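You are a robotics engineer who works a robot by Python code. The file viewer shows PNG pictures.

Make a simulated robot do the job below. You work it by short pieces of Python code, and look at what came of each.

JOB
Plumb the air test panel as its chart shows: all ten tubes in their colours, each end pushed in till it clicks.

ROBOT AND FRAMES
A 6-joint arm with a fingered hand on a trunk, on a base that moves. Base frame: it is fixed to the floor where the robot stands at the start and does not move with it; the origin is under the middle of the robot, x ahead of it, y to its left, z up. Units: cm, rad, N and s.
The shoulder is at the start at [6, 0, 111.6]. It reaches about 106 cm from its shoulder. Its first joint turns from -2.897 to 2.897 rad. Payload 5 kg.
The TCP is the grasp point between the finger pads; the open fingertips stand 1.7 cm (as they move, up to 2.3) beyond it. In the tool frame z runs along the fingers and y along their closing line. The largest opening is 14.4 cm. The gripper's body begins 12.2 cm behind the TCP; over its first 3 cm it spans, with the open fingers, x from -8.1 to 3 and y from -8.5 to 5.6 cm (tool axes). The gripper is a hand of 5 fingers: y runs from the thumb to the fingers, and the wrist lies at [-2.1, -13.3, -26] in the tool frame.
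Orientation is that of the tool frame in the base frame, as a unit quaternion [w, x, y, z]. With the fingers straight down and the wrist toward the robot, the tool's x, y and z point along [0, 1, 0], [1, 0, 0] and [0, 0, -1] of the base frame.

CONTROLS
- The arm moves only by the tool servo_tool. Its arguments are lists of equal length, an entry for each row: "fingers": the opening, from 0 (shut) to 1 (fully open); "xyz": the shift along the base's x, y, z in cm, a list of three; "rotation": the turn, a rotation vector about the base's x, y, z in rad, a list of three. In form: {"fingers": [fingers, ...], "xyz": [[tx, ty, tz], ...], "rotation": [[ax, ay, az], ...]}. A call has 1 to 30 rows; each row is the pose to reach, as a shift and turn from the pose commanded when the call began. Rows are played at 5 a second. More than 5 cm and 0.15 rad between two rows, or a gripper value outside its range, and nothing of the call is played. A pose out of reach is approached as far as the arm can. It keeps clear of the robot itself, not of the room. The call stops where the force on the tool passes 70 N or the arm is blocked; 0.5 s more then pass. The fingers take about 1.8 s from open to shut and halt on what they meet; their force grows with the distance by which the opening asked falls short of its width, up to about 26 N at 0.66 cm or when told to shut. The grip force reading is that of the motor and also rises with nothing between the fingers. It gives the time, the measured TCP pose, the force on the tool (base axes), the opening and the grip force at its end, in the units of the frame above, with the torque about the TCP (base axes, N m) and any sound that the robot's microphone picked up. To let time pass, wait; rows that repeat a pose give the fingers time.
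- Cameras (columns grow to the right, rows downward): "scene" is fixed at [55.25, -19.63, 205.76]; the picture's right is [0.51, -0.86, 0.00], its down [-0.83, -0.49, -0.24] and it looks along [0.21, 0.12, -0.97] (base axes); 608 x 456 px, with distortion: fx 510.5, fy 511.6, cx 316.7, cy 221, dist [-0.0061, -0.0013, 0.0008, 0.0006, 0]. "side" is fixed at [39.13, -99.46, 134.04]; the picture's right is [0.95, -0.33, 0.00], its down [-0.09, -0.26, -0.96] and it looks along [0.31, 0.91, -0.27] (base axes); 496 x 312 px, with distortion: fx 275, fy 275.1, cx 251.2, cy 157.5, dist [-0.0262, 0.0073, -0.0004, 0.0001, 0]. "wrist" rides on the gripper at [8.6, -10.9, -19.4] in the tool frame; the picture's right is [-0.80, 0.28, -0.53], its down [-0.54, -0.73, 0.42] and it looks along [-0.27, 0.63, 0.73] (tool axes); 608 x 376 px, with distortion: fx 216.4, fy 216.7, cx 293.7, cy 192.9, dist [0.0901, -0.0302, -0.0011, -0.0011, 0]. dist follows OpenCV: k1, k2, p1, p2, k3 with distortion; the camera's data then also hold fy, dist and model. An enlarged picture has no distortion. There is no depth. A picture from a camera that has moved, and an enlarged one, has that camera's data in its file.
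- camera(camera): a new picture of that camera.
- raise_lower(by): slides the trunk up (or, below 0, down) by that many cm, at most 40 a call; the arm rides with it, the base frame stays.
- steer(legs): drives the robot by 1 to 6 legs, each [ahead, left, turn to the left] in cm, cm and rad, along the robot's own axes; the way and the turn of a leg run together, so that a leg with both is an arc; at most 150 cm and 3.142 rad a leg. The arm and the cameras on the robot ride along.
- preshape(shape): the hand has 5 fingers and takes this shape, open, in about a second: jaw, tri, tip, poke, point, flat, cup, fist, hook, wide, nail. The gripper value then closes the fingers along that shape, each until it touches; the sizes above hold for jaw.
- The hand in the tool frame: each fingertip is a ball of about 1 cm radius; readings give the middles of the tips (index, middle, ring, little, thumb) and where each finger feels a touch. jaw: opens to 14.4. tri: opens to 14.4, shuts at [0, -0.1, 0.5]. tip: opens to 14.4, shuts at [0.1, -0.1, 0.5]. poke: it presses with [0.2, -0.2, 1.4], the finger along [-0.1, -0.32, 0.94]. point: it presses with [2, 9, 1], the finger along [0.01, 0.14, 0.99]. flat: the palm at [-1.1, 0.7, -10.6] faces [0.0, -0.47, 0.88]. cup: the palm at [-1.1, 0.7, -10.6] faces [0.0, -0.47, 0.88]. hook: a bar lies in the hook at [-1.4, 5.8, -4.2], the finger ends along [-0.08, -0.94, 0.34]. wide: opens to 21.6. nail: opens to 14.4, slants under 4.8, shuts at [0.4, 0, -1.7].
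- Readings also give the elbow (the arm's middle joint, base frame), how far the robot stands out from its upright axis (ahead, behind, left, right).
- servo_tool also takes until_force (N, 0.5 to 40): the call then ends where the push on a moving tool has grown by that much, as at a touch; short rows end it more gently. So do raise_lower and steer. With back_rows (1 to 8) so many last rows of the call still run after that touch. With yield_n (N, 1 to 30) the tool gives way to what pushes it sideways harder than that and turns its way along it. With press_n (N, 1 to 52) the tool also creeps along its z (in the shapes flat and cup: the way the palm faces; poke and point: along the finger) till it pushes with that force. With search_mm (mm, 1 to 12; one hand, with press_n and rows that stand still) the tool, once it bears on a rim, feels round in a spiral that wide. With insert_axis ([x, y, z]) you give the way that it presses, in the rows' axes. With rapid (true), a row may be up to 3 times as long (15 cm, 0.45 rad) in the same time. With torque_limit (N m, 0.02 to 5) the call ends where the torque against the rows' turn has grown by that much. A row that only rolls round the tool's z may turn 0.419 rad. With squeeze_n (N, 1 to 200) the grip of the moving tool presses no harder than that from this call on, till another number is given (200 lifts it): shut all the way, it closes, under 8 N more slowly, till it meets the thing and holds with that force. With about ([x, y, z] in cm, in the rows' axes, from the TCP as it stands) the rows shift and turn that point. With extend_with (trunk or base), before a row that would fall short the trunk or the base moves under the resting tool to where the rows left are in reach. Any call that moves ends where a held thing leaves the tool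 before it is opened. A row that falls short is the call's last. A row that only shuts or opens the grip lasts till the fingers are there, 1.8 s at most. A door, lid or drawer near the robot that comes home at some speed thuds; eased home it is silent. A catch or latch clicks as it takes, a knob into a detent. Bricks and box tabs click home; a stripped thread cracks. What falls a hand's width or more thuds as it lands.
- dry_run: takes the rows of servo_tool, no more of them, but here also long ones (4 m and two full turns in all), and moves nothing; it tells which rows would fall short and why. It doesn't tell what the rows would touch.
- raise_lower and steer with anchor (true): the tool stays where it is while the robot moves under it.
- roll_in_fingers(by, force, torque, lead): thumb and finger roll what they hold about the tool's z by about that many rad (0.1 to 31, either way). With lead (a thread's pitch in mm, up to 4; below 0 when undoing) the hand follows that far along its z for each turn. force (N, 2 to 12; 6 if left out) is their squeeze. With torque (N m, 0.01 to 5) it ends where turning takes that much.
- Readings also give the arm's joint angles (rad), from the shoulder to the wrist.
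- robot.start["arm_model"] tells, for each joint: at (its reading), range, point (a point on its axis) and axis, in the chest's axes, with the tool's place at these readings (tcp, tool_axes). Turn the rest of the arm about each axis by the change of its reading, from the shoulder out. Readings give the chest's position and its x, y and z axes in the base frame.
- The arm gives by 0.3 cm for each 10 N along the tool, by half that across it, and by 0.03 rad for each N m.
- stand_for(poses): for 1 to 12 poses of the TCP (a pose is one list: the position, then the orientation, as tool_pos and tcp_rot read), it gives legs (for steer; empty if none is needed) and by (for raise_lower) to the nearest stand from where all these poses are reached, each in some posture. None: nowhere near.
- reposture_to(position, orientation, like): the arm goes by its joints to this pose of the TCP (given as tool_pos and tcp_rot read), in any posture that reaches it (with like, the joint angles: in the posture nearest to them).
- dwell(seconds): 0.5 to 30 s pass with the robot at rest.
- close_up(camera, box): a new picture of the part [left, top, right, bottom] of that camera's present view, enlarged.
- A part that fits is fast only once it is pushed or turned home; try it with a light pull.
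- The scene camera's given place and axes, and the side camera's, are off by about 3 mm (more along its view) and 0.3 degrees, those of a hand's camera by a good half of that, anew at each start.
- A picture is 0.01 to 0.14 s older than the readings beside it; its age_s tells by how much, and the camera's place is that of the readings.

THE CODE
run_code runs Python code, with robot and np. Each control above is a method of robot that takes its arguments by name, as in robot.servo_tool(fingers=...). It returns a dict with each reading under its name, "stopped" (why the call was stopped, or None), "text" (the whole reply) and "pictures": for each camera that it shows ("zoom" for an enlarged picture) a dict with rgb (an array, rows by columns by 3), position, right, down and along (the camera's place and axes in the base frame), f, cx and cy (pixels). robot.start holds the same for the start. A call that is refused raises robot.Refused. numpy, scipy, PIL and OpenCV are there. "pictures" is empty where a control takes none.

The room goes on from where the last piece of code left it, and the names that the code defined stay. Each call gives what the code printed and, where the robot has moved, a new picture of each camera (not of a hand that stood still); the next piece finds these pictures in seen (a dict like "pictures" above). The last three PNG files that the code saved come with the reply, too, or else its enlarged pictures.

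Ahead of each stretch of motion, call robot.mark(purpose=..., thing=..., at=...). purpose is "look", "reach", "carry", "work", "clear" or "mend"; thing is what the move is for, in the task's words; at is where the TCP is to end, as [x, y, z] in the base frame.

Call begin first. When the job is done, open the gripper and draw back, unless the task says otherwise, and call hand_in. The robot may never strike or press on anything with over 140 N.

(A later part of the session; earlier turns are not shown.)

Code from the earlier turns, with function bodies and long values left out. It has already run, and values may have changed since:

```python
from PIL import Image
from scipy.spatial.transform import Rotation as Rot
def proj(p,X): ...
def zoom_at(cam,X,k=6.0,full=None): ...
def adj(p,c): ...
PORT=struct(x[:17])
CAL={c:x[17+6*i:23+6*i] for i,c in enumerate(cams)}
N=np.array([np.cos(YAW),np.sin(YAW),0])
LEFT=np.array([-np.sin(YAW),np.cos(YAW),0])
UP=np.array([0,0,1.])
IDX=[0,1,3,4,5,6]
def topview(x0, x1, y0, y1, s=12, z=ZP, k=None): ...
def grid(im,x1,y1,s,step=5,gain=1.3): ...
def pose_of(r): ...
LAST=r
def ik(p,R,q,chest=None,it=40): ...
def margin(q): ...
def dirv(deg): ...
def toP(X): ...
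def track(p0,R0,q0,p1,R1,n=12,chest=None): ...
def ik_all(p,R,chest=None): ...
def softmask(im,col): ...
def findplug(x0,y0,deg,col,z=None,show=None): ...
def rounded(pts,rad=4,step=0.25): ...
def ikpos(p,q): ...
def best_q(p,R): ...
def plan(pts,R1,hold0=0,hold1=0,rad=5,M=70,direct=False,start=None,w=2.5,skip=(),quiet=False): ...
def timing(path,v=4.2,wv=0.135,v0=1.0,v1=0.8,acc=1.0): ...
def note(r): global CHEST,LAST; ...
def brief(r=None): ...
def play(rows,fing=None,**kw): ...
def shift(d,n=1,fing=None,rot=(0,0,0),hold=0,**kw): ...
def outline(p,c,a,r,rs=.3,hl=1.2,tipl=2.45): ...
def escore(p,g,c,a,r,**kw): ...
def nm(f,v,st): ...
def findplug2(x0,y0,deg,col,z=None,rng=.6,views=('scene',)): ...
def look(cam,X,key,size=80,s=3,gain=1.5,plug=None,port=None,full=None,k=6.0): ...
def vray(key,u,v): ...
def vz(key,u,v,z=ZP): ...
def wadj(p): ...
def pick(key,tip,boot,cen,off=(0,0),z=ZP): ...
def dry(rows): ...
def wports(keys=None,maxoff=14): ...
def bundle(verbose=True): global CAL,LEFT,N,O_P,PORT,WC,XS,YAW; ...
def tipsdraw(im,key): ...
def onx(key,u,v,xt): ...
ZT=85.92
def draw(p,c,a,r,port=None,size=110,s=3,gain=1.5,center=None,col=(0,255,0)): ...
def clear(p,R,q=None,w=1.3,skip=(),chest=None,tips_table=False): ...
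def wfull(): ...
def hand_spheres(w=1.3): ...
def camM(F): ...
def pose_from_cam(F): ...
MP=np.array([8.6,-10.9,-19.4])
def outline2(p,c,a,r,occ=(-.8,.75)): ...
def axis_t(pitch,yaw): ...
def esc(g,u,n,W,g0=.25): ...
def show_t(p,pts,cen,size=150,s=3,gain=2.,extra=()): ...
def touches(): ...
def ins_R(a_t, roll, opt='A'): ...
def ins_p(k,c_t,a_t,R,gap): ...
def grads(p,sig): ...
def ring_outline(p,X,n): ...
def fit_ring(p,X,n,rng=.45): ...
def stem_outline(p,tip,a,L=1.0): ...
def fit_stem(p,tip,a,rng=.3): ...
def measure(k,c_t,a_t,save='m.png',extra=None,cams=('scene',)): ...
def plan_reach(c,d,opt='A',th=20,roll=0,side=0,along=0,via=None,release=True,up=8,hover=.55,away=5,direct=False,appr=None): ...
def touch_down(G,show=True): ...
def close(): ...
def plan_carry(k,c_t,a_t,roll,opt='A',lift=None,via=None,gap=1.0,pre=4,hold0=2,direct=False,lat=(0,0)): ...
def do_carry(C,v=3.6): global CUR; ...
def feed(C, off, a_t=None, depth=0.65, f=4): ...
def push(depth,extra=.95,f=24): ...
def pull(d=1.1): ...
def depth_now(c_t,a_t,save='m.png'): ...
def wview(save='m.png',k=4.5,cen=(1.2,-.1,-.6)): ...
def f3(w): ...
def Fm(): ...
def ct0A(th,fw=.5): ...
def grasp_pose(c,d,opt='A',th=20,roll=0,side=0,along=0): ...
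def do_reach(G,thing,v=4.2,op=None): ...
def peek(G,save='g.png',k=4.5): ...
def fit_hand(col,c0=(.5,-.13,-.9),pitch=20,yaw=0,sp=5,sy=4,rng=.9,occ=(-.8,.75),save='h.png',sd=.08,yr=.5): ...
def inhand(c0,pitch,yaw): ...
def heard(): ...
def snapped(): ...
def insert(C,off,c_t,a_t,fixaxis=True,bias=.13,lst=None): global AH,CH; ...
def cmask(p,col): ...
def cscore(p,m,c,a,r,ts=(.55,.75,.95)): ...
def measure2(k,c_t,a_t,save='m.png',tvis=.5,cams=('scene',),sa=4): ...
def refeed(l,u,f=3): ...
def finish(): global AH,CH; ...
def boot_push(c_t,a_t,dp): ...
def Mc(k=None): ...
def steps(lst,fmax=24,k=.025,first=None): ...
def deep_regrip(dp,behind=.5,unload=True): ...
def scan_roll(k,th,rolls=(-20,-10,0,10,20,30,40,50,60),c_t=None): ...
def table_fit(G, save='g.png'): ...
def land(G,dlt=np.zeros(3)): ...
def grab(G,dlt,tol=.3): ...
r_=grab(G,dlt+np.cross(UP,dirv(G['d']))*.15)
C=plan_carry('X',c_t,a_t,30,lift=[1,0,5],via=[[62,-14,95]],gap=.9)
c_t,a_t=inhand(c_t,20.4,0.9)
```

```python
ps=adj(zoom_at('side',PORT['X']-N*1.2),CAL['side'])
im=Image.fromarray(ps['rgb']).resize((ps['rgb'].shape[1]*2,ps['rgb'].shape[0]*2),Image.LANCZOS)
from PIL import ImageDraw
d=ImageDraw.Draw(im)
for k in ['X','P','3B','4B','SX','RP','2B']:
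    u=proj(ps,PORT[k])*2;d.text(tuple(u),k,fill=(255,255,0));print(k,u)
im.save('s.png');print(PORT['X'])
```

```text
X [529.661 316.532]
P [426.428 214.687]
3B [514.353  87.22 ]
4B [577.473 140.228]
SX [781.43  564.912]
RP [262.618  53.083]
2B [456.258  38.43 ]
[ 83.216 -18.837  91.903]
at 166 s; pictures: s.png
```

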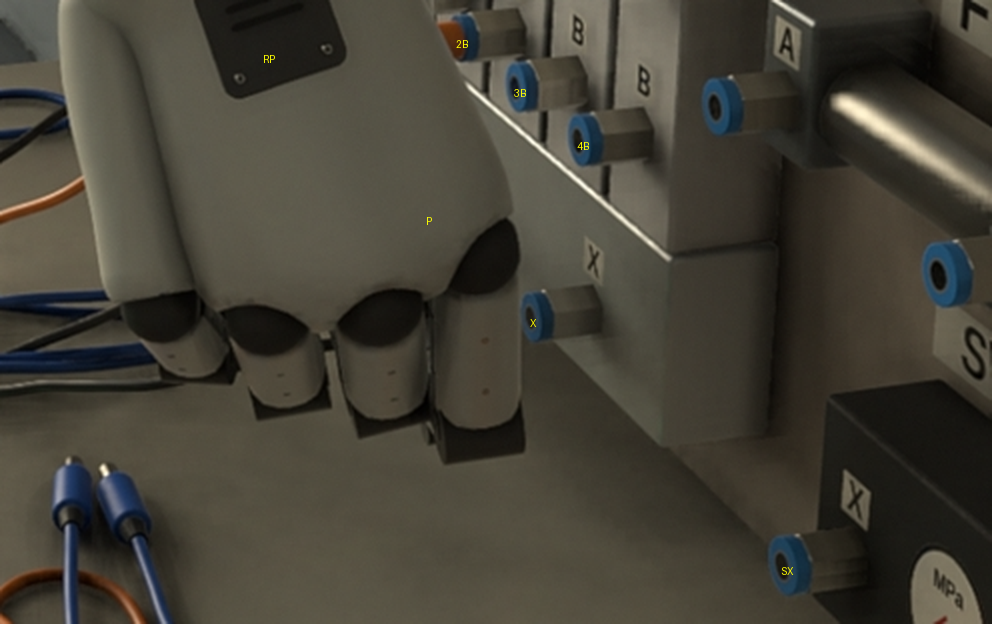

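```python
import subprocess
print(subprocess.run("ls /workdir/runs | head -5; ls /workdir/runs | wc -l; ls /workdir/pics | tail -3; grep -rh 'tip-port\\|NOT ENTERED\\|in hand c' /workdir/runs | tail -60",shell=True,capture_output=True,text=True).stdout)
```

```text
start0
1
in hand c [ 0.224 -0.136 -1.02 ] pitch 22.8 yaw -1.4 score 0.367
tip-port (N,left,up): by pose [ 1.15  0.25 -0.17] wrist [ 1.25  0.13 -0.16] view [-0.01 -0.13 -0.99] ring 0.46
in hand c [ 0.532 -0.069 -0.788] pitch 26.0 yaw -2.7 score 0.726
in hand c [ 0.536 -0.161 -0.801] pitch 25.2 yaw 6.7 score 0.638
tip-port (N,left,up): by pose [-0.79 -0.12 -0.23] wrist [-0.62 -0.2  -0.15] view [ 0.15 -0.53 -0.83] ring 0.57
in hand c [ 0.544 -0.168 -0.838] pitch 22.0 yaw 5.3 score 0.62
tip-port (N,left,up): by pose [0.15 0.04 0.03] wrist [0.31 0.03 0.06] view [ 0.14 -0.53 -0.84] ring 0.56
in hand c [-0.167 -0.135 -1.136] pitch 24.7 yaw 1.2 score 0.614
tip-port (N,left,up): by pose [ 0.59  0.15 -0.15] wrist [ 0.62 -0.02 -0.05] view [ 0.09 -0.53 -0.84] ring 0.58
in hand c [ 0.39  -0.043 -0.898] pitch 21.4 yaw 3.3 score 0.47
    print('tip-port wrist only',f3(off0),'joint',f3(off),'axis deg (left,up)',f3(a*57.3)[1:],'was',f3(a0*57.3)[1:],'c',ct.round(2),'score',round(-o.fun,2))
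tip-port (N,left,up): by pose [-0.91 -0.06  0.07] wrist [-0.89 -0.23  0.1 ] view [ 0.09 -0.13 -0.99] ring 0.6
in hand c [ 0.165 -0.075 -1.09 ] pitch 20.3 yaw 2.8 score 0.698
tip-port (N,left,up): by pose [-0.98 -0.14  0.16] wrist [-0.86 -0.18  0.17] view [ 0.09 -0.05 -0.99] ring 0.6
in hand c [ 0.65  -0.135 -0.963] pitch 19.2 yaw -0.8 score 0.463
tip-port (N,left,up): by pose [0.22 0.   0.18] wrist [0.34 0.01 0.19] view [ 0.06 -0.05 -1.  ] ring 0.63
in hand c [-0.069 -0.196 -1.185] pitch 18.4 yaw 0.4 score 0.431
tip-port (N,left,up): by pose [0.62 0.09 0.29] wrist [0.83 0.   0.3 ] view [ 0.   -0.05 -1.  ] ring 0.73
in hand c [ 0.142 -0.117 -0.993] pitch 22.8 yaw 6.9 score 0.715
in hand c [ 0.78  -0.139 -0.897] pitch 19.4 yaw -0.9 score 0.516
tip-port (N,left,up): by pose [-0.68  0.   -0.06] wrist [-0.55 -0.11 -0.04] view [ 0.1  -0.04 -0.99] ring 0.6
print(subprocess.run("ls /workdir/runs | head -5; ls /workdir/runs | wc -l; ls /workdir/pics | tail -3; grep -rh 'tip-port\\|NOT ENTERED\\|in hand c' /workdir/runs | tail -60",shell=True,capture_output=True,text=True).stdout)
in hand c [-0.047 -0.41  -0.854] pitch 26.9 yaw 2.3 score 0.322
in hand c [ 0.003 -0.064 -1.108] pitch 21.4 yaw 0.8 score 0.371
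tip-port (N,left,up): by pose [ 1.16  0.17 -0.18] wrist [ 1.28 -0.03 -0.16] view [-0.02 -0.13 -0.99] ring 0.49
    c,a=un(v);print('in hand c',c,'pitch',round(pitch+v[3]*20,1),'yaw',round(yaw+v[4]*20,1),'score',round(-o.fun,3))
tip-port wrist only [0.01 0.08 0.16] joint [0.03 0.02 0.07] axis deg (left,up) [1.12 2.86] was [1.17 2.8 ] c [ 0.53 -0.14 -0.75] score 1.61
in hand c [ 0.141 -0.098 -1.069] pitch 20.0 yaw 1.8 score 0.667
tip-port wrist only [-0.64 -0.2  -0.16] joint [-0.64 -0.11 -0.02] axis deg (left,up) [-5.34  1.7 ] was [-6.59 -0.24] c [ 0.56 -0.2  -0.85] score 1.56
in hand c [ 0.198 -0.054 -1.098] pitch 19.3 yaw 1.8 score 0.658
tip-port (N,left,up): by pose [ 0.41  0.05 -0.1 ] wrist [ 0.56 -0.02 -0.09] view [ 0.04 -0.06 -1.  ] ring 0.67
in hand c [-0.025 -0.051 -1.181] pitch 19.5 yaw -1.0 score 0.551
tip-port (N,left,up): by pose [ 0.99  0.15 -0.1 ] wrist [ 1.1   0.05 -0.09] view [-0.   -0.05 -1.  ] ring 0.52
    c,a=un(v);print('in hand c',c,'pitch',round(pitch+v[3]*20,1),'yaw',round(yaw+v[4]*20,1),'score',round(-o.fun,3))
    print('tip-port (N,left,up): by pose',f3(R@(tip_t-Xt)),'wrist',f3(off),'view',f3(vd),'ring',round(sc,2))
in hand c [ 0.769 -0.152 -0.759] pitch 21.3 yaw 2.4 score 0.461
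tip-port wrist only [-0.63 -0.12 -0.08] joint [-0.63 -0.12  0.04] axis deg (left,up) [-0.97 -2.4 ] was [-0.96 -1.71] c [ 0.81 -0.22 -0.88] score 1.28
in hand c [ 0.204 -0.137 -1.115] pitch 20.8 yaw 1.2 score 0.421
tip-port (N,left,up): by pose [ 0.73  0.18 -0.03] wrist [ 0.87 -0.03 -0.  ] view [ 0.01 -0.13 -0.99] ring 0.59
in hand c [ 2.171 -0.176 -0.167] pitch 22.1 yaw 4.5 score 0.579
tip-port wrist only [0.74 0.01 0.02] joint [0.78 0.05 0.05] axis deg (left,up) [3.72 4.43] was [0.9  1.16] c [ 2.16 -0.11 -0.04] score 1.48
in hand c [-0.002 -0.08  -0.213] pitch 20.3 yaw 3.0 score 0.455
tip-port wrist only [-0.63 -0.12 -0.08] joint [-0.66 -0.14  0.47] axis deg (left,up) [-1.03 -3.09] was [-0.96 -1.71] c [ 0.94 -0.44 -1.27] score 1.15
tip-port (N,left,up): by pose [-0.72 -0.02 -0.09] wrist [-0.63 -0.12 -0.08] view [ 0.11  0.04 -0.99] ring 0.63
tip-port (N,left,up): by pose [-0.13  0.12 -0.02] wrist [ 0.05  0.06 -0.  ] view [ 0.06 -0.06 -1.  ] ring 0.66
in hand c [ 0.607 -0.057 -0.824] pitch 23.6 yaw -2.0 score 0.422
    if dp<.22: print('NOT ENTERED');return False
    if dp<.22: print('NOT ENTERED');return False
    print('tip-port (N,left,up): by pose',f3(R@(tip_t-Xt)),'wrist',f3(off),'view',f3(vd),'ring',round(sc,2))
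in hand c [ 0.425 -0.064 -0.897] pitch 19.6 yaw 1.7 score 0.434
in hand c [ 0.429 -0.133 -0.967] pitch 21.2 yaw 2.2 score 0.485
    if dp<.22: print('NOT ENTERED');return False
    if dp<.25: print('NOT ENTERED');return False
in hand c [ 0.553 -0.188 -0.847] pitch 20.7 yaw 4.6 score 0.69
tip-port (N,left,up): by pose [-0.14  0.18  0.07] wrist [0.02 0.08 0.16] view [ 0.16 -0.53 -0.84] ring 0.58
NOT ENTERED
    c,a=un(v);print('in hand c',c,'pitch',round(pitch+v[3]*20,1),'yaw',round(yaw+v[4]*20,1),'score',round(-o.fun,3))
    if dp<.22: print('NOT ENTERED');return False
    print('tip-port wrist only',f3(off0),'joint',f3(off),'axis deg (left,up)',f3(a*57.3)[1:],'was',f3(a0*57.3)[1:],'c',ct.round(2),'score',round(-o.fun,2))
    c,a=un(v);print('in hand c',c,'pitch',round(pitch+v[3]*20,1),'yaw',round(yaw+v[4]*20,1),'score',round(-o.fun,3))
at 166 s; pictures: none, as the robot has not moved
```

```python
off=N*-.63+LEFT*-.12+UP*0.0
ok=insert(C,off,c_t,a_t,bias=0);print(ok)
```

```text
t 167.7 p [80.78, -18.22, 90.91] F [0.9, 0.3, -0.5] w 0.14 g 18.1 tips [0.5, 0.95, -1.5] [0.24, -1.39, -1.81] q [0.278, 0.785, 0.0, 1.272, -0.347, 0.899, 1.367] stop stopped in row 7: the force on the tool changed by as much as was asked; the commanded pose now lies on the row's line, as far along as the tool got ['touch: [[0.27, 0.39, -0.76], -, -, -, [-0.13, -0.67, -0.89]]', "joints allow a turn about the tool's z of: [0.698, -0.524]", "stopped in row 7: the force on the tool changed by as much as was asked; the commanded pose now lies on the row's line, as far along as the tool got"]
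in hand c [ 0.754 -0.17  -0.799] pitch 21.2 yaw 2.6 score 0.468
tip-port (N,left,up): by pose [ 0.42  0.07 -0.12] wrist [ 0.43  0.01 -0.12] view [ 0.06  0.04 -1.  ] ring 0.69
both [ 0.43  0.01 -0.12] axis [-1.16 -2.01]
 step 0.87 lat [0. 0.] F [-7.06 -0.72  0.92] M [4.6 1. ] g 26.5 w 0.1 []
 step 0.25 lat [-0.01  0.05] F [-11.12  -0.8    0.61] M [2.2 2.4] g 26.0 w 0.1 []
 step 0.2 lat [-0.03  0.03] F [-9.47 -0.28 -0.01] M [-0.4 -0.2] g 25.7 w 0.1 ['heard: snap']
t 171.6 p [81.42, -18.25, 91.07] F [-1.0, -0.8, -0.2] w 0.12 g 11.5 tips [0.64, 1.07, -1.48] [0.54, -1.37, -1.64] q [0.276, 0.805, 0.0, 1.234, -0.353, 0.923, 1.36] stop None ['touch: [[0.44, 0.39, -0.73], -, -, -, [0.22, -0.71, -0.8]]', "joints allow a turn about the tool's z of: [0.698, -0.524]"]
True
at 172 s; pictures: scene, wrist, side, m.png
```

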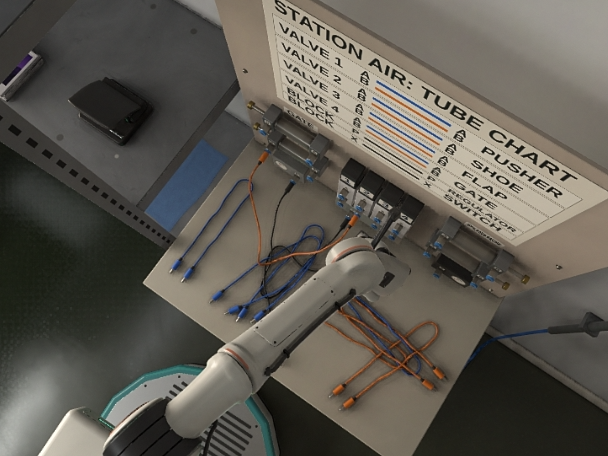

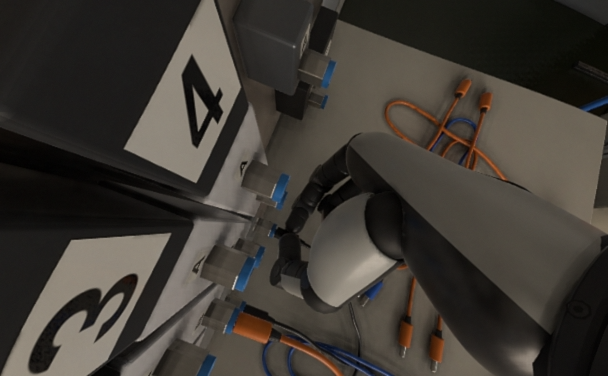

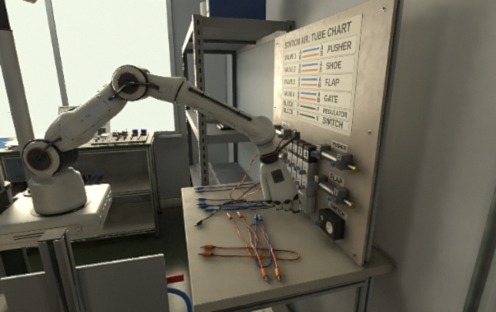

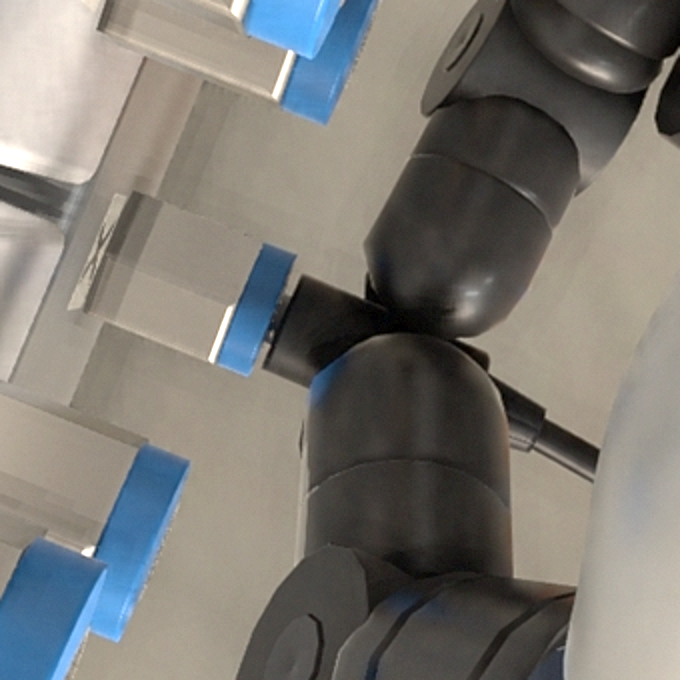

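```python
print(Fm())
shift(-N*.3,n=1,hold=2);brief();print(f3(Fm()));wview()
```

```text
[-1.  -0.8 -0.2]
t 172.7 p [81.16, -18.21, 90.89] F [3.5, -1.1, -0.5] w 0.0 g 26.0 tips [0.49, 0.97, -1.52] [0.77, -1.4, -1.65] q [0.276, 0.798, 0.0, 1.246, -0.351, 0.918, 1.358] stop None ['mean force: [3.15, -1.16, -1.28]', 'touch: [[0.31, 0.39, -0.71], -, -, -, [0.33, -0.67, -0.72]]', "joints allow a turn about the tool's z of: [0.698, -0.524]"]
[ 3.21 -0.98 -1.28]
at 173 s; pictures: scene, wrist, side, m.png
```

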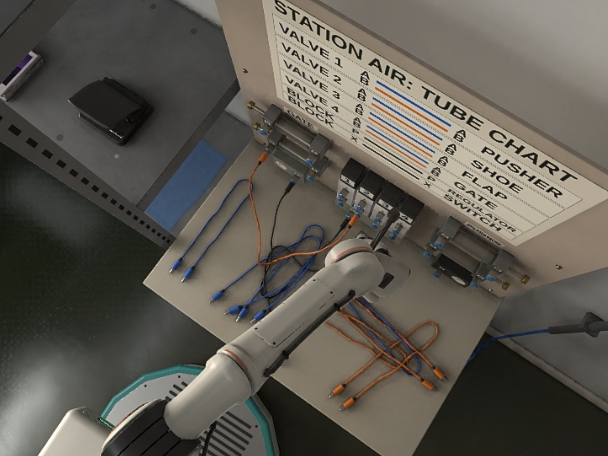

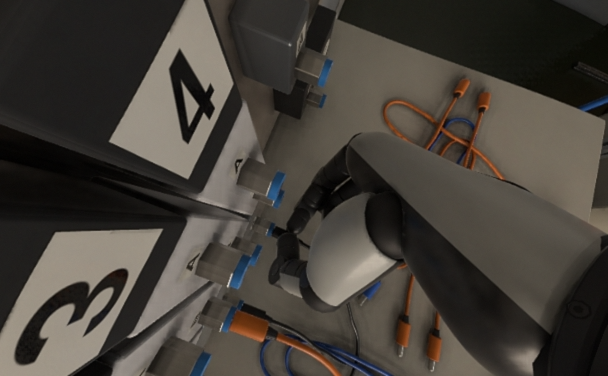

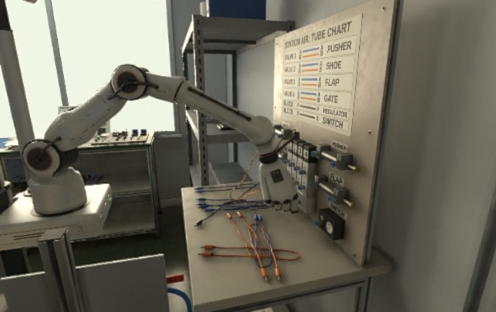

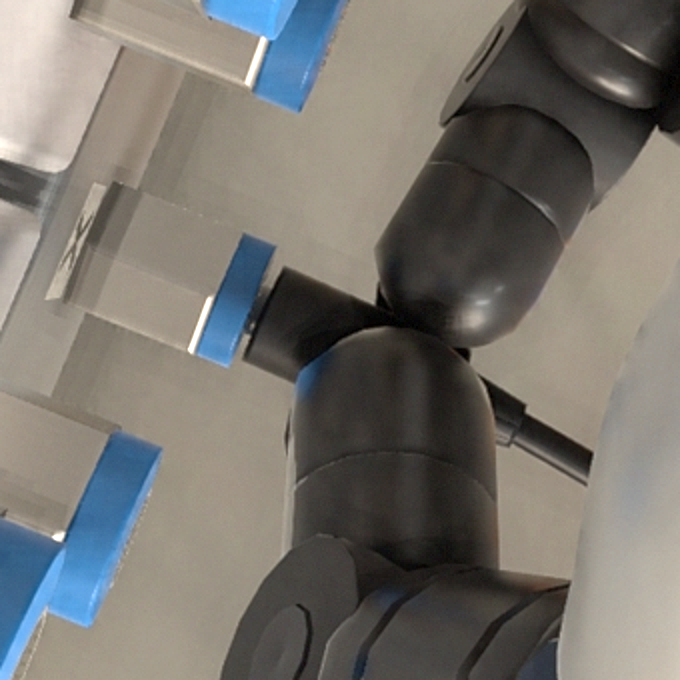

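```python
p,R=pose_of(LAST)
ims=[]
for k in ['X','2B']:
    pw=toolcam(wzoom(R.T@(PORT[k]-p),k=6));ims.append(np.array(Image.fromarray(pw['rgb']).resize((760,470))))
Image.fromarray(np.hstack(ims)).save('a.png')
tv=topview(42,84,-30,24,18);g=grid(tv,84,24,18)
(g if isinstance(g,Image.Image) else Image.fromarray(g)).save('t.png')
```

```text
at 173 s; pictures: a.png, t.png
```

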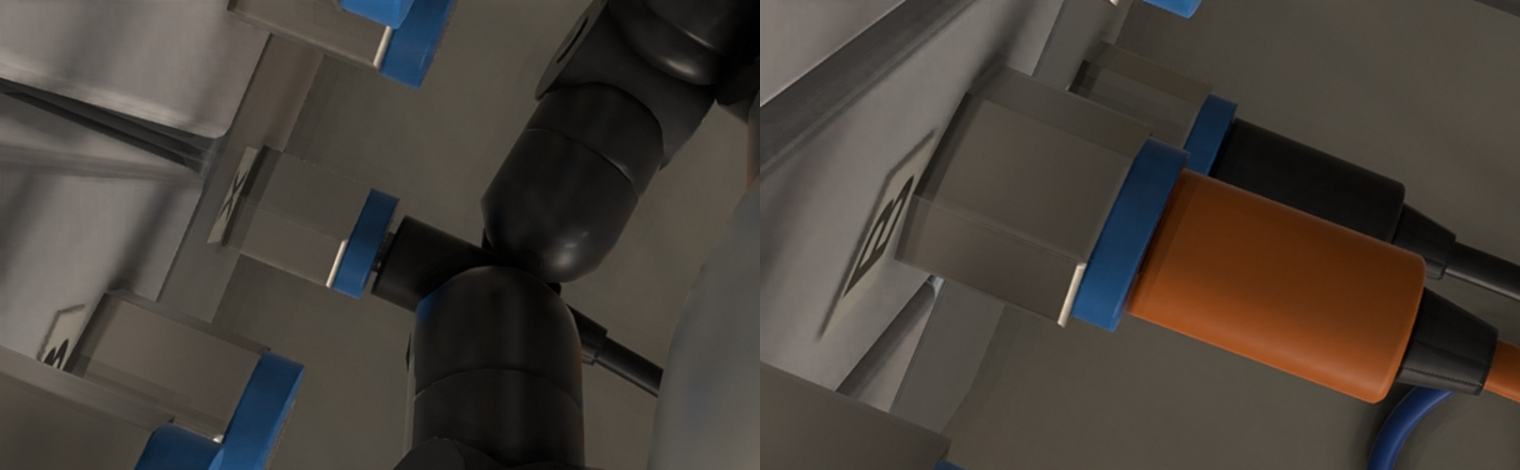

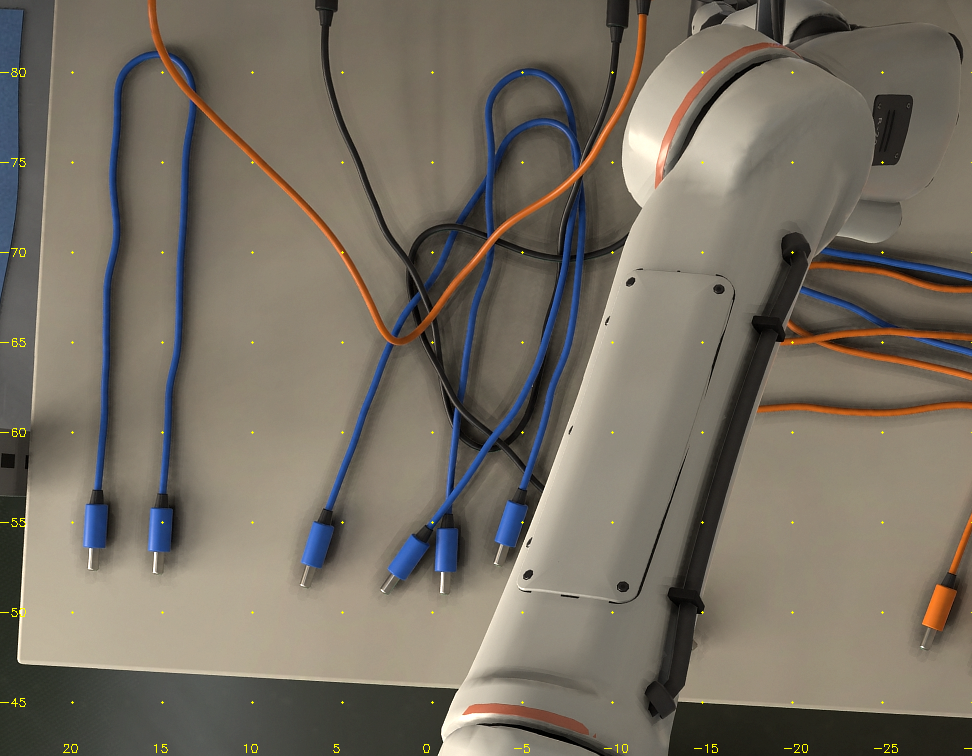

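```python
c,d,sc,im=findplug2(49.96,-12.76,-137.6,'k',views=('side',),rng=.8)
print(c,d,sc)
ps=adj(zoom_at('side',[50,-12.8,86.5]),CAL['side'])
Image.fromarray(np.clip(ps['rgb']*1.5,0,255).astype(np.uint8)).resize((992,624),Image.LANCZOS).save('s.png');Image.fromarray(im).save('a.png')
for ro in (-8,0,8):
  for dd in (d-12,d,d+12,d+20):
    pg,Rg=grasp_pose(c,dd,'A',20,ro);S=ik_all(pg,Rg)
    print(ro,round(dd),[(q[IDX].round(2).tolist(),round(margin(q),2)) for q in S if q[5]>0])
```

```text
[ 49.804 -12.707  86.52 ] -136.24625500241086 0.4879450181173076
-8 -148 [([0.32, 0.92, 1.33, -0.49, 2.13, 3.13], np.float64(-0.13))]
-8 -136 [([0.26, 0.92, 1.32, -0.62, 2.16, 2.99], np.float64(0.01))]
-8 -124 [([0.2, 0.91, 1.35, -0.73, 2.16, 2.88], np.float64(0.12))]
-8 -116 [([0.16, 0.89, 1.38, -0.79, 2.13, 2.82], np.float64(0.18))]
0 -148 [([0.29, 0.83, 1.44, -0.42, 1.92, -2.99], np.float64(0.01))]
0 -136 [([0.23, 0.82, 1.45, -0.53, 1.94, -3.11], np.float64(-0.11))]
0 -124 [([0.18, 0.8, 1.48, -0.63, 1.92, 3.06], np.float64(-0.06))]
0 -116 [([0.14, 0.79, 1.51, -0.68, 1.9, 3.0], np.float64(0.01))]
8 -148 [([0.26, 0.74, 1.55, -0.39, 1.73, -2.83], np.float64(0.17))]
8 -136 [([0.2, 0.73, 1.57, -0.48, 1.73, -2.95], np.float64(0.05))]
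8 -124 [([0.15, 0.71, 1.61, -0.56, 1.71, -3.06], np.float64(-0.06))]
8 -116 [([0.12, 0.69, 1.65, -0.61, 1.68, -3.13], np.float64(-0.13))]
at 173 s; pictures: s.png, a.png
```

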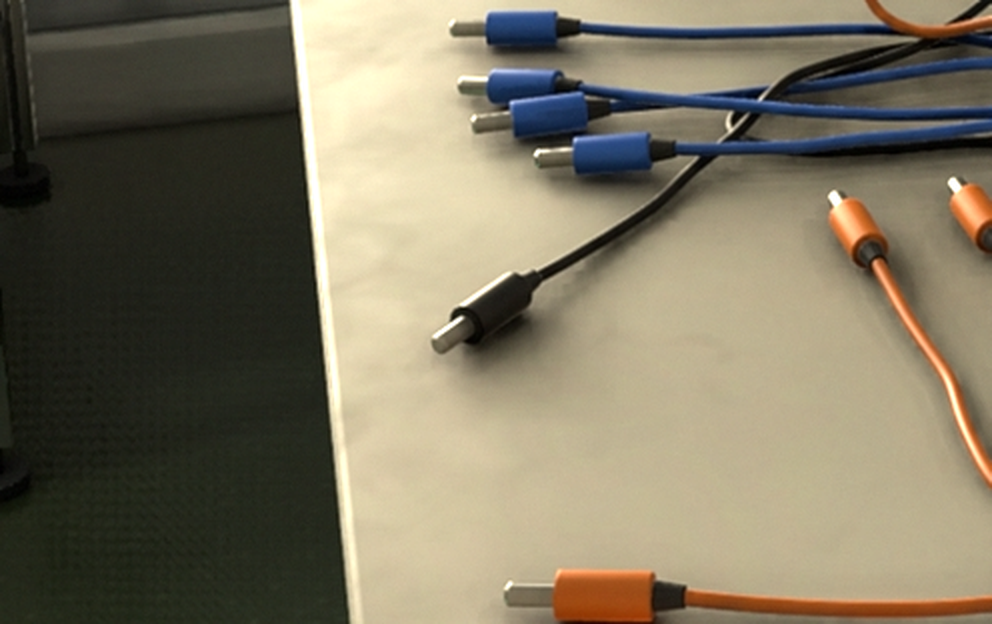

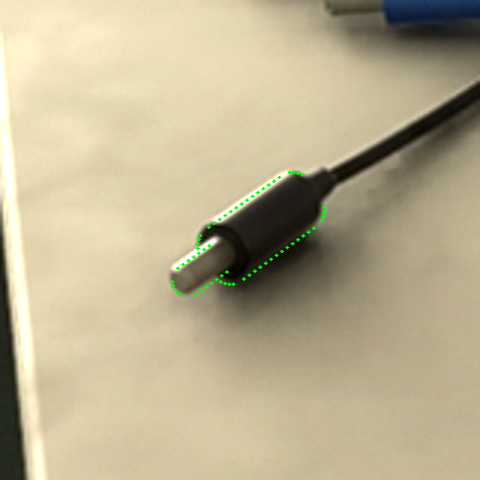

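```python
c=np.array([49.88,-12.74,ZT+.55])
for ro,dd in((-6,-127),(-5,-124),(-7,-129)):
    G=plan_reach(c,dd,'A',20,ro,side=0,up=6,away=5,via=[[64,-15,96]],hover=.8)
for p,R,q in G['path'][::12]: print(p.round(1),(R@axis_t(20,0)).round(2),q[IDX].round(2))
```

```text
{'ok': True, 'L': np.float64(38.2), 'rot': 2.31, 'margin': np.float64(0.06), 'j6min': np.float64(0.89), 'j4min': np.float64(1.25), 'clear': (1.27, '2B', 2), 'at': 0.0, 'q': array([ 0.21,  0.88,  1.37, -0.69,  2.12,  2.94])}
at grasp (1.12, 'table', 2)
{'ok': True, 'L': np.float64(38.2), 'rot': 2.26, 'margin': np.float64(0.06), 'j6min': np.float64(0.89), 'j4min': np.float64(1.25), 'clear': (1.27, '2B', 2), 'at': 0.0, 'q': array([ 0.19,  0.86,  1.4 , -0.7 ,  2.09,  2.94])}
at grasp (1.22, 'table', 2)
{'ok': True, 'L': np.float64(38.2), 'rot': 2.35, 'margin': np.float64(0.07), 'j6min': np.float64(0.89), 'j4min': np.float64(1.25), 'clear': (1.27, '2B', 2), 'at': 0.0, 'q': array([ 0.22,  0.89,  1.35, -0.69,  2.15,  2.94])}
at grasp (1.03, 'table', 2)
[ 81.2 -18.2  90.9] [ 1.   -0.05  0.01] [ 0.28  0.8   1.25 -0.35  0.91  1.36]
[ 77.4 -18.8  92.9] [ 0.99 -0.1  -0.01] [ 0.3   0.69  1.38 -0.35  0.93  1.39]
[ 74.4 -18.4  93.7] [ 0.97 -0.24 -0.08] [ 0.3   0.64  1.43 -0.38  1.03  1.5 ]
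[ 71.6 -17.6  94.4] [ 0.9  -0.4  -0.16] [ 0.29  0.59  1.46 -0.42  1.15  1.64]
[ 68.9 -16.7  95. ] [ 0.79 -0.57 -0.25] [ 0.27  0.57  1.48 -0.46  1.29  1.8 ]
[ 66.  -15.7  95.5] [ 0.6  -0.73 -0.32] [ 0.25  0.55  1.48 -0.51  1.46  1.99]
[ 63.3 -15.   95.5] [ 0.39 -0.84 -0.37] [ 0.23  0.56  1.47 -0.55  1.61  2.16]
[ 60.3 -14.3  94.9] [ 0.12 -0.92 -0.37] [ 0.22  0.6   1.44 -0.6   1.78  2.34]
[ 57.5 -13.8  94. ] [-0.14 -0.94 -0.32] [ 0.21  0.65  1.41 -0.65  1.93  2.52]
[ 54.8 -13.3  93.1] [-0.36 -0.91 -0.23] [ 0.21  0.7   1.38 -0.69  2.06  2.66]
[ 51.9 -12.8  92.1] [-0.54 -0.84 -0.1 ] [ 0.21  0.76  1.37 -0.73  2.18  2.79]
[ 49.9 -12.4  90.3] [-0.63 -0.78 -0.  ] [ 0.22  0.83  1.35 -0.74  2.25  2.88]
at 173 s; pictures: none, as the robot has not moved
```

```python
G=plan_reach(c,-127,'A',20,-6,side=0,up=6,away=5,via=[[64,-15,96]],hover=.8);G['side']=0
do_reach(G,'black tube end')
dlt=table_fit(G)
```

```text
{'ok': True, 'L': np.float64(38.2), 'rot': 2.31, 'margin': np.float64(0.06), 'j6min': np.float64(0.89), 'j4min': np.float64(1.25), 'clear': (1.27, '2B', 2), 'at': 0.0, 'q': array([ 0.21,  0.88,  1.37, -0.69,  2.12,  2.94])}
at grasp (1.12, 'table', 2)
t 179.4 p [49.82, -12.19, 86.1] F [-0.1, 0.7, -0.8] w 2.32 g 0.1 tips [0.4, 2.26, -1.58] [0.32, -2.31, -1.81] q [0.202, 0.881, 0.0, 1.368, -0.695, 2.121, 2.939] stop None ["joints allow a turn about the tool's z of: [0.0, -3.491]"]
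in hand c [ 0.684 -0.171 -0.169] pitch 19.9 yaw 7.7 score 0.343
offset fwd,left 0.36 -0.03
at 179 s; pictures: scene, wrist, side, g.png
```

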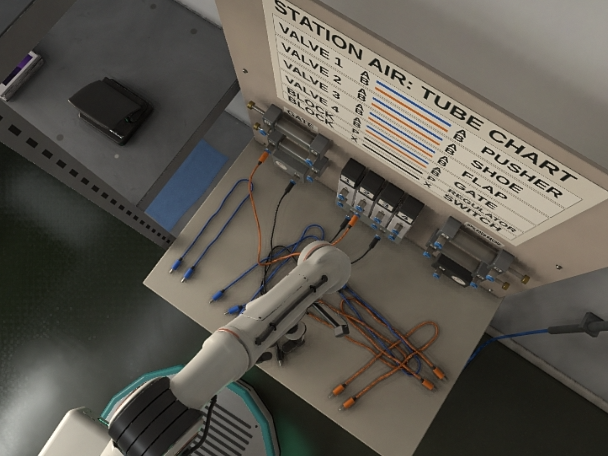

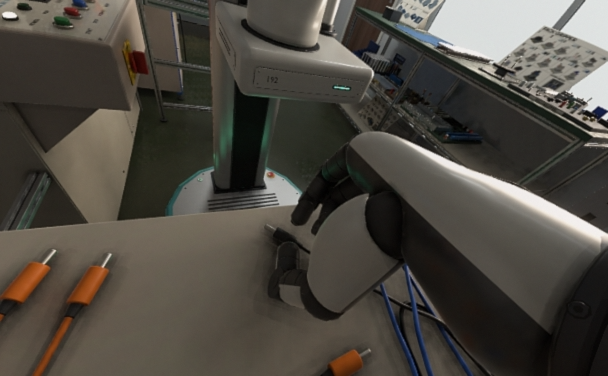

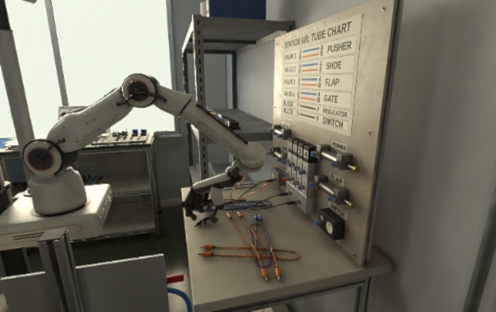

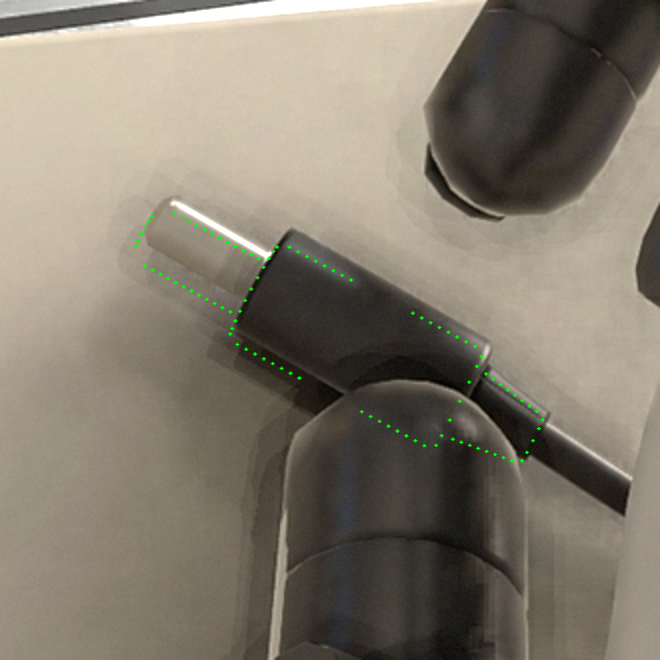

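```python
lf=np.cross(UP,dirv(G['d']))
r_=grab(G,dirv(G['d'])*.38+lf*-.1)
```

```text
t 180.8 p [49.7, -12.6, 85.74] F [-0.6, -0.5, 0.6] w 2.32 g 0.0 tips [0.4, 2.26, -1.58] [0.32, -2.31, -1.81] q [0.206, 0.881, 0.0, 1.381, -0.682, 2.098, 2.948] stop stopped in row 5: the force on the tool changed by as much as was asked; the commanded pose now lies on the row's line, as far along as the tool got ['touch: [-, -, -, -, [-0.3, -2.6, -0.68]]', "joints allow a turn about the tool's z of: [0.0, -3.491]", "stopped in row 5: the force on the tool changed by as much as was asked; the commanded pose now lies on the row's line, as far along as the tool got"]
plan z 85.59
t 183.4 p [49.67, -12.6, 85.69] F [0.1, -0.6, 3.2] w 0.4 g 6.4 tips [0.56, 0.97, -1.59] [0.29, -1.45, -1.78] q [0.206, 0.881, 0.0, 1.381, -0.682, 2.096, 2.948] stop None ['mean force: [0.35, -0.16, 2.31]', 'touch: [[0.4, 0.3, -1.03], -, -, -, [0.11, -0.67, -1.02]]', "joints allow a turn about the tool's z of: [0.0, -3.491]"]
in hand c [ 0.61  -0.171 -0.834] pitch 20.1 yaw 6.0 score 0.319
at 183 s; pictures: scene, wrist, side, h.png
```

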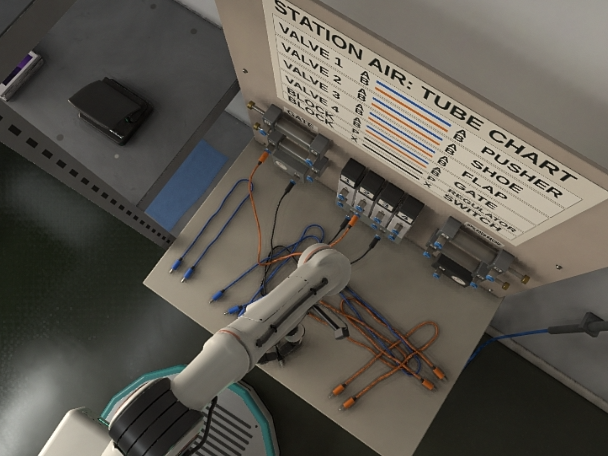

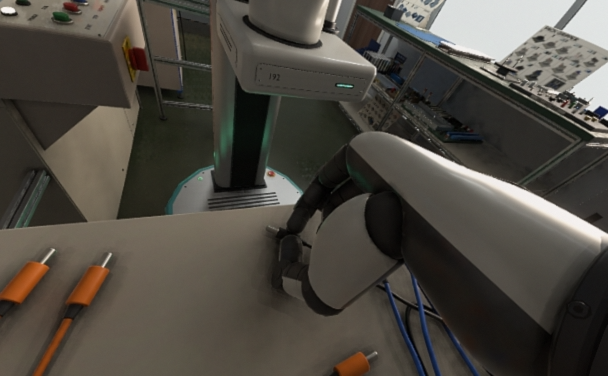

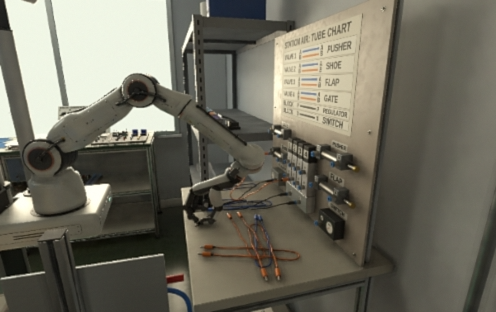

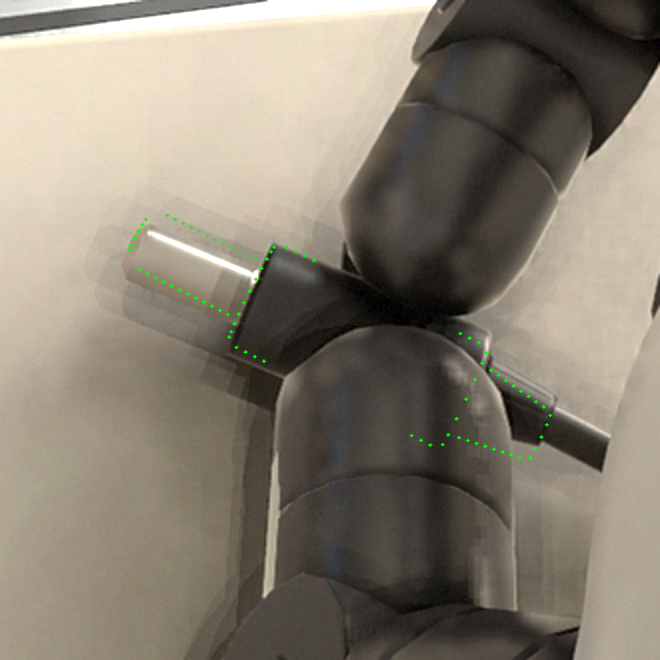

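```python
c_t=np.array([.63,-.15,-.83]);a_t=axis_t(20.5,1.5)
for ro in (24,27,30,33):
    C=plan_carry('SX',c_t,a_t,ro,lift=[1,0,5],via=[[62,-22,95]],gap=.9)
C=plan_carry('SX',c_t,a_t,29,lift=[1,0,5],via=[[62,-22,95]],gap=.9)
for p,R,q in C['path'][::12]: print(p.round(1),(R@a_t).round(2),q[IDX].round(2),clear(p,R,q,1.3))
```

```text
{'ok': True, 'L': np.float64(41.1), 'rot': 2.35, 'margin': np.float64(0.06), 'j6min': np.float64(0.84), 'j4min': np.float64(1.12), 'clear': (1.28, 'table', 2), 'at': 0.0, 'q': array([ 0.47,  0.88,  1.12, -0.38,  0.9 ,  1.17])}
seated (0.75, 'cyl-1112', 31)
{'ok': True, 'L': np.float64(41.0), 'rot': 2.36, 'margin': np.float64(0.06), 'j6min': np.float64(0.87), 'j4min': np.float64(1.09), 'clear': (1.28, 'table', 2), 'at': 0.0, 'q': array([ 0.49,  0.89,  1.09, -0.32,  0.94,  1.1 ])}
seated (0.79, 'cyl-1112', 31)
{'ok': True, 'L': np.float64(41.0), 'rot': 2.38, 'margin': np.float64(0.06), 'j6min': np.float64(0.92), 'j4min': np.float64(1.05), 'clear': (1.28, 'table', 2), 'at': 0.0, 'q': array([ 0.5 ,  0.91,  1.05, -0.26,  0.99,  1.04])}
seated (0.78, 'cyl-1112', 31)
{'ok': True, 'L': np.float64(41.0), 'rot': 2.39, 'margin': np.float64(0.06), 'j6min': np.float64(0.96), 'j4min': np.float64(1.01), 'clear': (1.28, 'table', 2), 'at': 0.0, 'q': array([ 0.52,  0.94,  1.01, -0.21,  1.03,  0.98])}
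seated (0.73, 'cyl-1112', 31)
{'ok': True, 'L': np.float64(41.0), 'rot': 2.37, 'margin': np.float64(0.06), 'j6min': np.float64(0.9), 'j4min': np.float64(1.06), 'clear': (1.28, 'table', 2), 'at': 0.0, 'q': array([ 0.5 ,  0.91,  1.06, -0.28,  0.97,  1.06])}
seated (0.79, 'cyl-1112', 31)
[ 49.7 -12.6  85.7] [-0.62 -0.79 -0.  ] [ 0.21  0.89  1.37 -0.69  2.1   2.94] (1.28, 'table', 2)
[ 50.7 -12.9  89.7] [-0.56 -0.82 -0.08] [ 0.21  0.79  1.4  -0.7   2.12  2.85] (5.5, 'table', 2)
[ 53.1 -14.6  91.6] [-0.43 -0.88 -0.22] [ 0.24  0.71  1.43 -0.67  2.02  2.71] (7.93, 'table', 2)
[ 55.5 -16.6  92.5] [-0.25 -0.91 -0.33] [ 0.28  0.66  1.44 -0.63  1.91  2.54] (9.0, 'table', 0)
[ 57.9 -18.6  93.4] [-0.03 -0.91 -0.41] [ 0.32  0.61  1.45 -0.58  1.78  2.36] (9.0, 'table', 0)
[ 60.6 -20.8  94.3] [ 0.24 -0.87 -0.43] [ 0.36  0.58  1.47 -0.53  1.64  2.14] (9.0, 'table', 0)
[ 63.  -22.9  94.5] [ 0.47 -0.79 -0.4 ] [ 0.4   0.58  1.46 -0.47  1.5   1.94] (9.0, 'table', 0)
[ 65.4 -25.1  93.9] [ 0.67 -0.66 -0.33] [ 0.44  0.61  1.44 -0.42  1.36  1.73] (7.98, 'table', 10)
[ 68.  -27.4  93.1] [ 0.83 -0.5  -0.24] [ 0.47  0.65  1.4  -0.37  1.21  1.52] (6.71, 'table', 10)
[ 70.3 -29.5  92.4] [ 0.92 -0.35 -0.15] [ 0.49  0.7   1.36 -0.33  1.1   1.35] (5.84, 'table', 10)
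[ 72.7 -31.7  91.6] [ 0.98 -0.2  -0.07] [ 0.51  0.75  1.3  -0.29  0.99  1.2 ] (5.15, 'table', 10)
[ 75.7 -33.4  91. ] [ 1.   -0.07 -0.01] [ 0.51  0.82  1.21 -0.26  0.91  1.08] (4.76, 'table', 10)
at 183 s; pictures: none, as the robot has not moved
```

```python
do_carry(C)
c_t,a_t=inhand(c_t+[.05,0,.03],20.8,1.5)
off,c2,a2=measure2('SX',c_t,a_t,tvis=.3)
```

```text
t 188.7 p [78.4, -33.91, 90.98] F [0.0, 0.7, -0.4] w 0.12 g 17.7 tips [0.4, 1.03, -1.49] [0.41, -1.46, -1.71] q [0.497, 0.895, 0.0, 1.084, -0.286, 0.96, 1.072] stop None ['touch: [[0.54, 0.41, -0.85], -, -, -, [-0.08, -0.84, -0.81]]', "joints allow a turn about the tool's z of: [0.524, -0.524]"]
in hand c [ 0.872 -0.188 -0.733] pitch 19.4 yaw 5.2 score 0.474
tip-port wrist only [-0.88 -0.28  0.01] joint [-0.96 -0.4   0.16] axis deg (left,up) [-6.53  2.41] was [-4.06 -1.  ] c [ 0.82 -0.17 -0.77] score 1.79
at 189 s; pictures: scene, wrist, side, m.png
```

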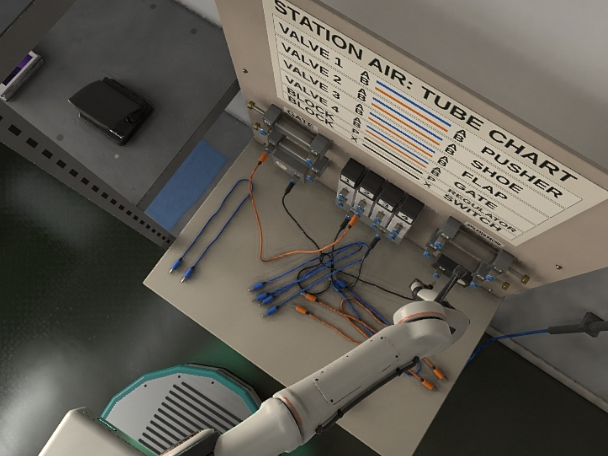

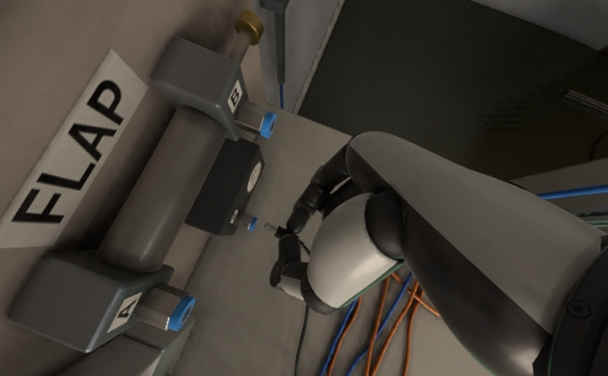

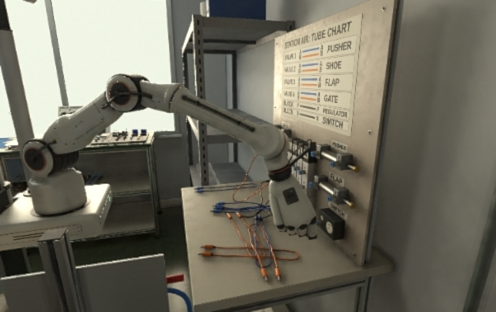

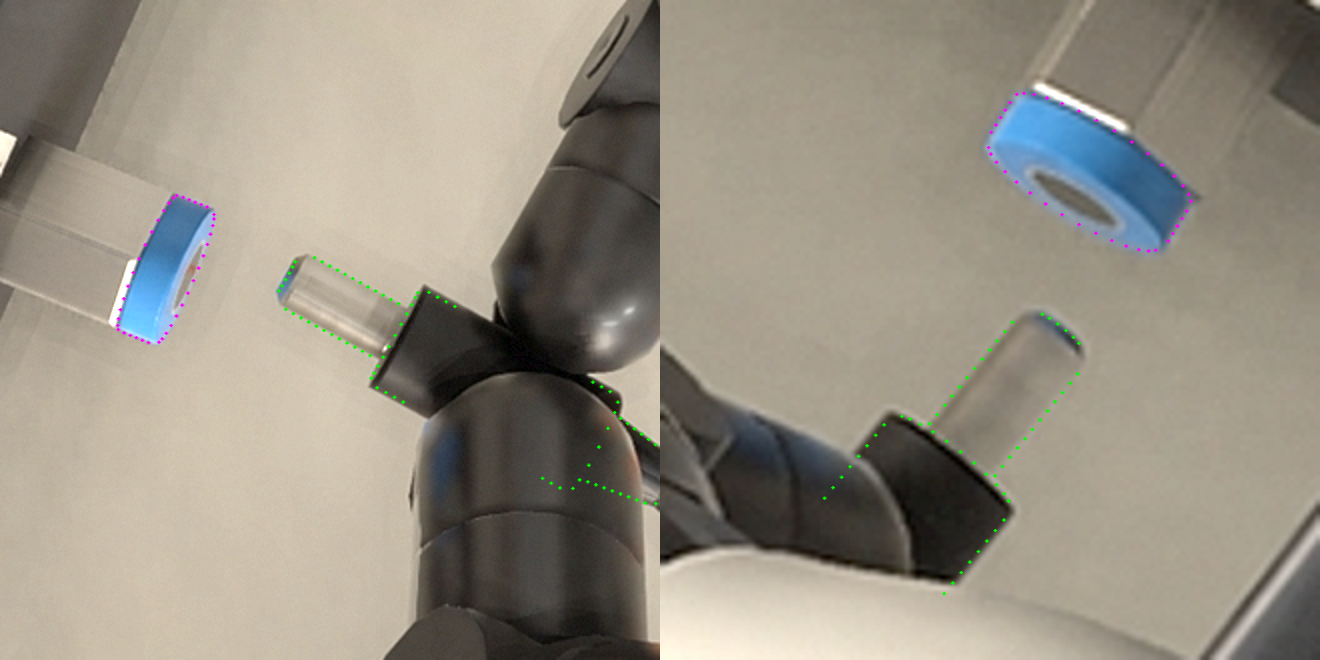

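```python
p,R=pose_of(LAST);q=np.array(LAST['joint angles'])
def final_pose(k,c,a,R,depth=1.7,fix=1.):
    w=R@a;ax=np.cross(w,N);s=np.linalg.norm(ax);R2=Rot.from_rotvec(ax/s*np.arcsin(s)*fix).as_matrix()@R
    return ins_p(k,c,a,R2,-depth),R2
for nm_,aa in(('joint',a2),('wrist',a_t),('mid',(a2+a_t)/np.linalg.norm(a2+a_t))):
    p2,R2=final_pose('SX',c2,aa,R);q2,_=ik(p2,R2,q);print(nm_,clear(p2,R2,q2,1.3,skip=('SX',)),p2,p2+R2@MP)
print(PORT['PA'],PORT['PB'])
src=open('/workdir/lib1.py').read();i=src.find('def clear');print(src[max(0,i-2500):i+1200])
```

```text
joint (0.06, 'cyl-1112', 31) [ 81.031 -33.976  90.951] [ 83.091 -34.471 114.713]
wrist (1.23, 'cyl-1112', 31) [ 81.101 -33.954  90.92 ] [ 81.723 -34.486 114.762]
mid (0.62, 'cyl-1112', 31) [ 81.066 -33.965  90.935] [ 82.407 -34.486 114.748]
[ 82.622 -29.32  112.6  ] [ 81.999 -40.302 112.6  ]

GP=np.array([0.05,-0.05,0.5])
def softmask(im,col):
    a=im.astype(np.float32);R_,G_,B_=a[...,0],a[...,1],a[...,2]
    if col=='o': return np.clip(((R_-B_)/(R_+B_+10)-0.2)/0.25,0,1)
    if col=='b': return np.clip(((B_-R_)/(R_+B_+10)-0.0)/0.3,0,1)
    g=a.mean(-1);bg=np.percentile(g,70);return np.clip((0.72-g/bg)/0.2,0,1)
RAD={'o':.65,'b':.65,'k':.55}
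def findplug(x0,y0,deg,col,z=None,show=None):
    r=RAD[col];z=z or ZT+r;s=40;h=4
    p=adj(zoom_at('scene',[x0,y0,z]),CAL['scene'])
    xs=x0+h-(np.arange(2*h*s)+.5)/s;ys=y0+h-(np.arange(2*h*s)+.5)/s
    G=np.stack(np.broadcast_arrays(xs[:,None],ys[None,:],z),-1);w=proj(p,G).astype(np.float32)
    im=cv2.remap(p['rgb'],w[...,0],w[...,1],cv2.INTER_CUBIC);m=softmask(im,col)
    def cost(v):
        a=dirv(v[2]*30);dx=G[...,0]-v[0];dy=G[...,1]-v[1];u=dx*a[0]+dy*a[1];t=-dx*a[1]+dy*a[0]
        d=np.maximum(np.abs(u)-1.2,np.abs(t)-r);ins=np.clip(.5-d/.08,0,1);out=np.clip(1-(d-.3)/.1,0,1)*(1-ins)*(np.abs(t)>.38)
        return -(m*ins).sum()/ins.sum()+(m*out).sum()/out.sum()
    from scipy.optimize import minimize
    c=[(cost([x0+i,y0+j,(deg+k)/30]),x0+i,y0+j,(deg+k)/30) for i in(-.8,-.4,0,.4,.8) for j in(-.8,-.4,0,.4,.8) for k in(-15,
at 189 s; pictures: none, as the robot has not moved
```

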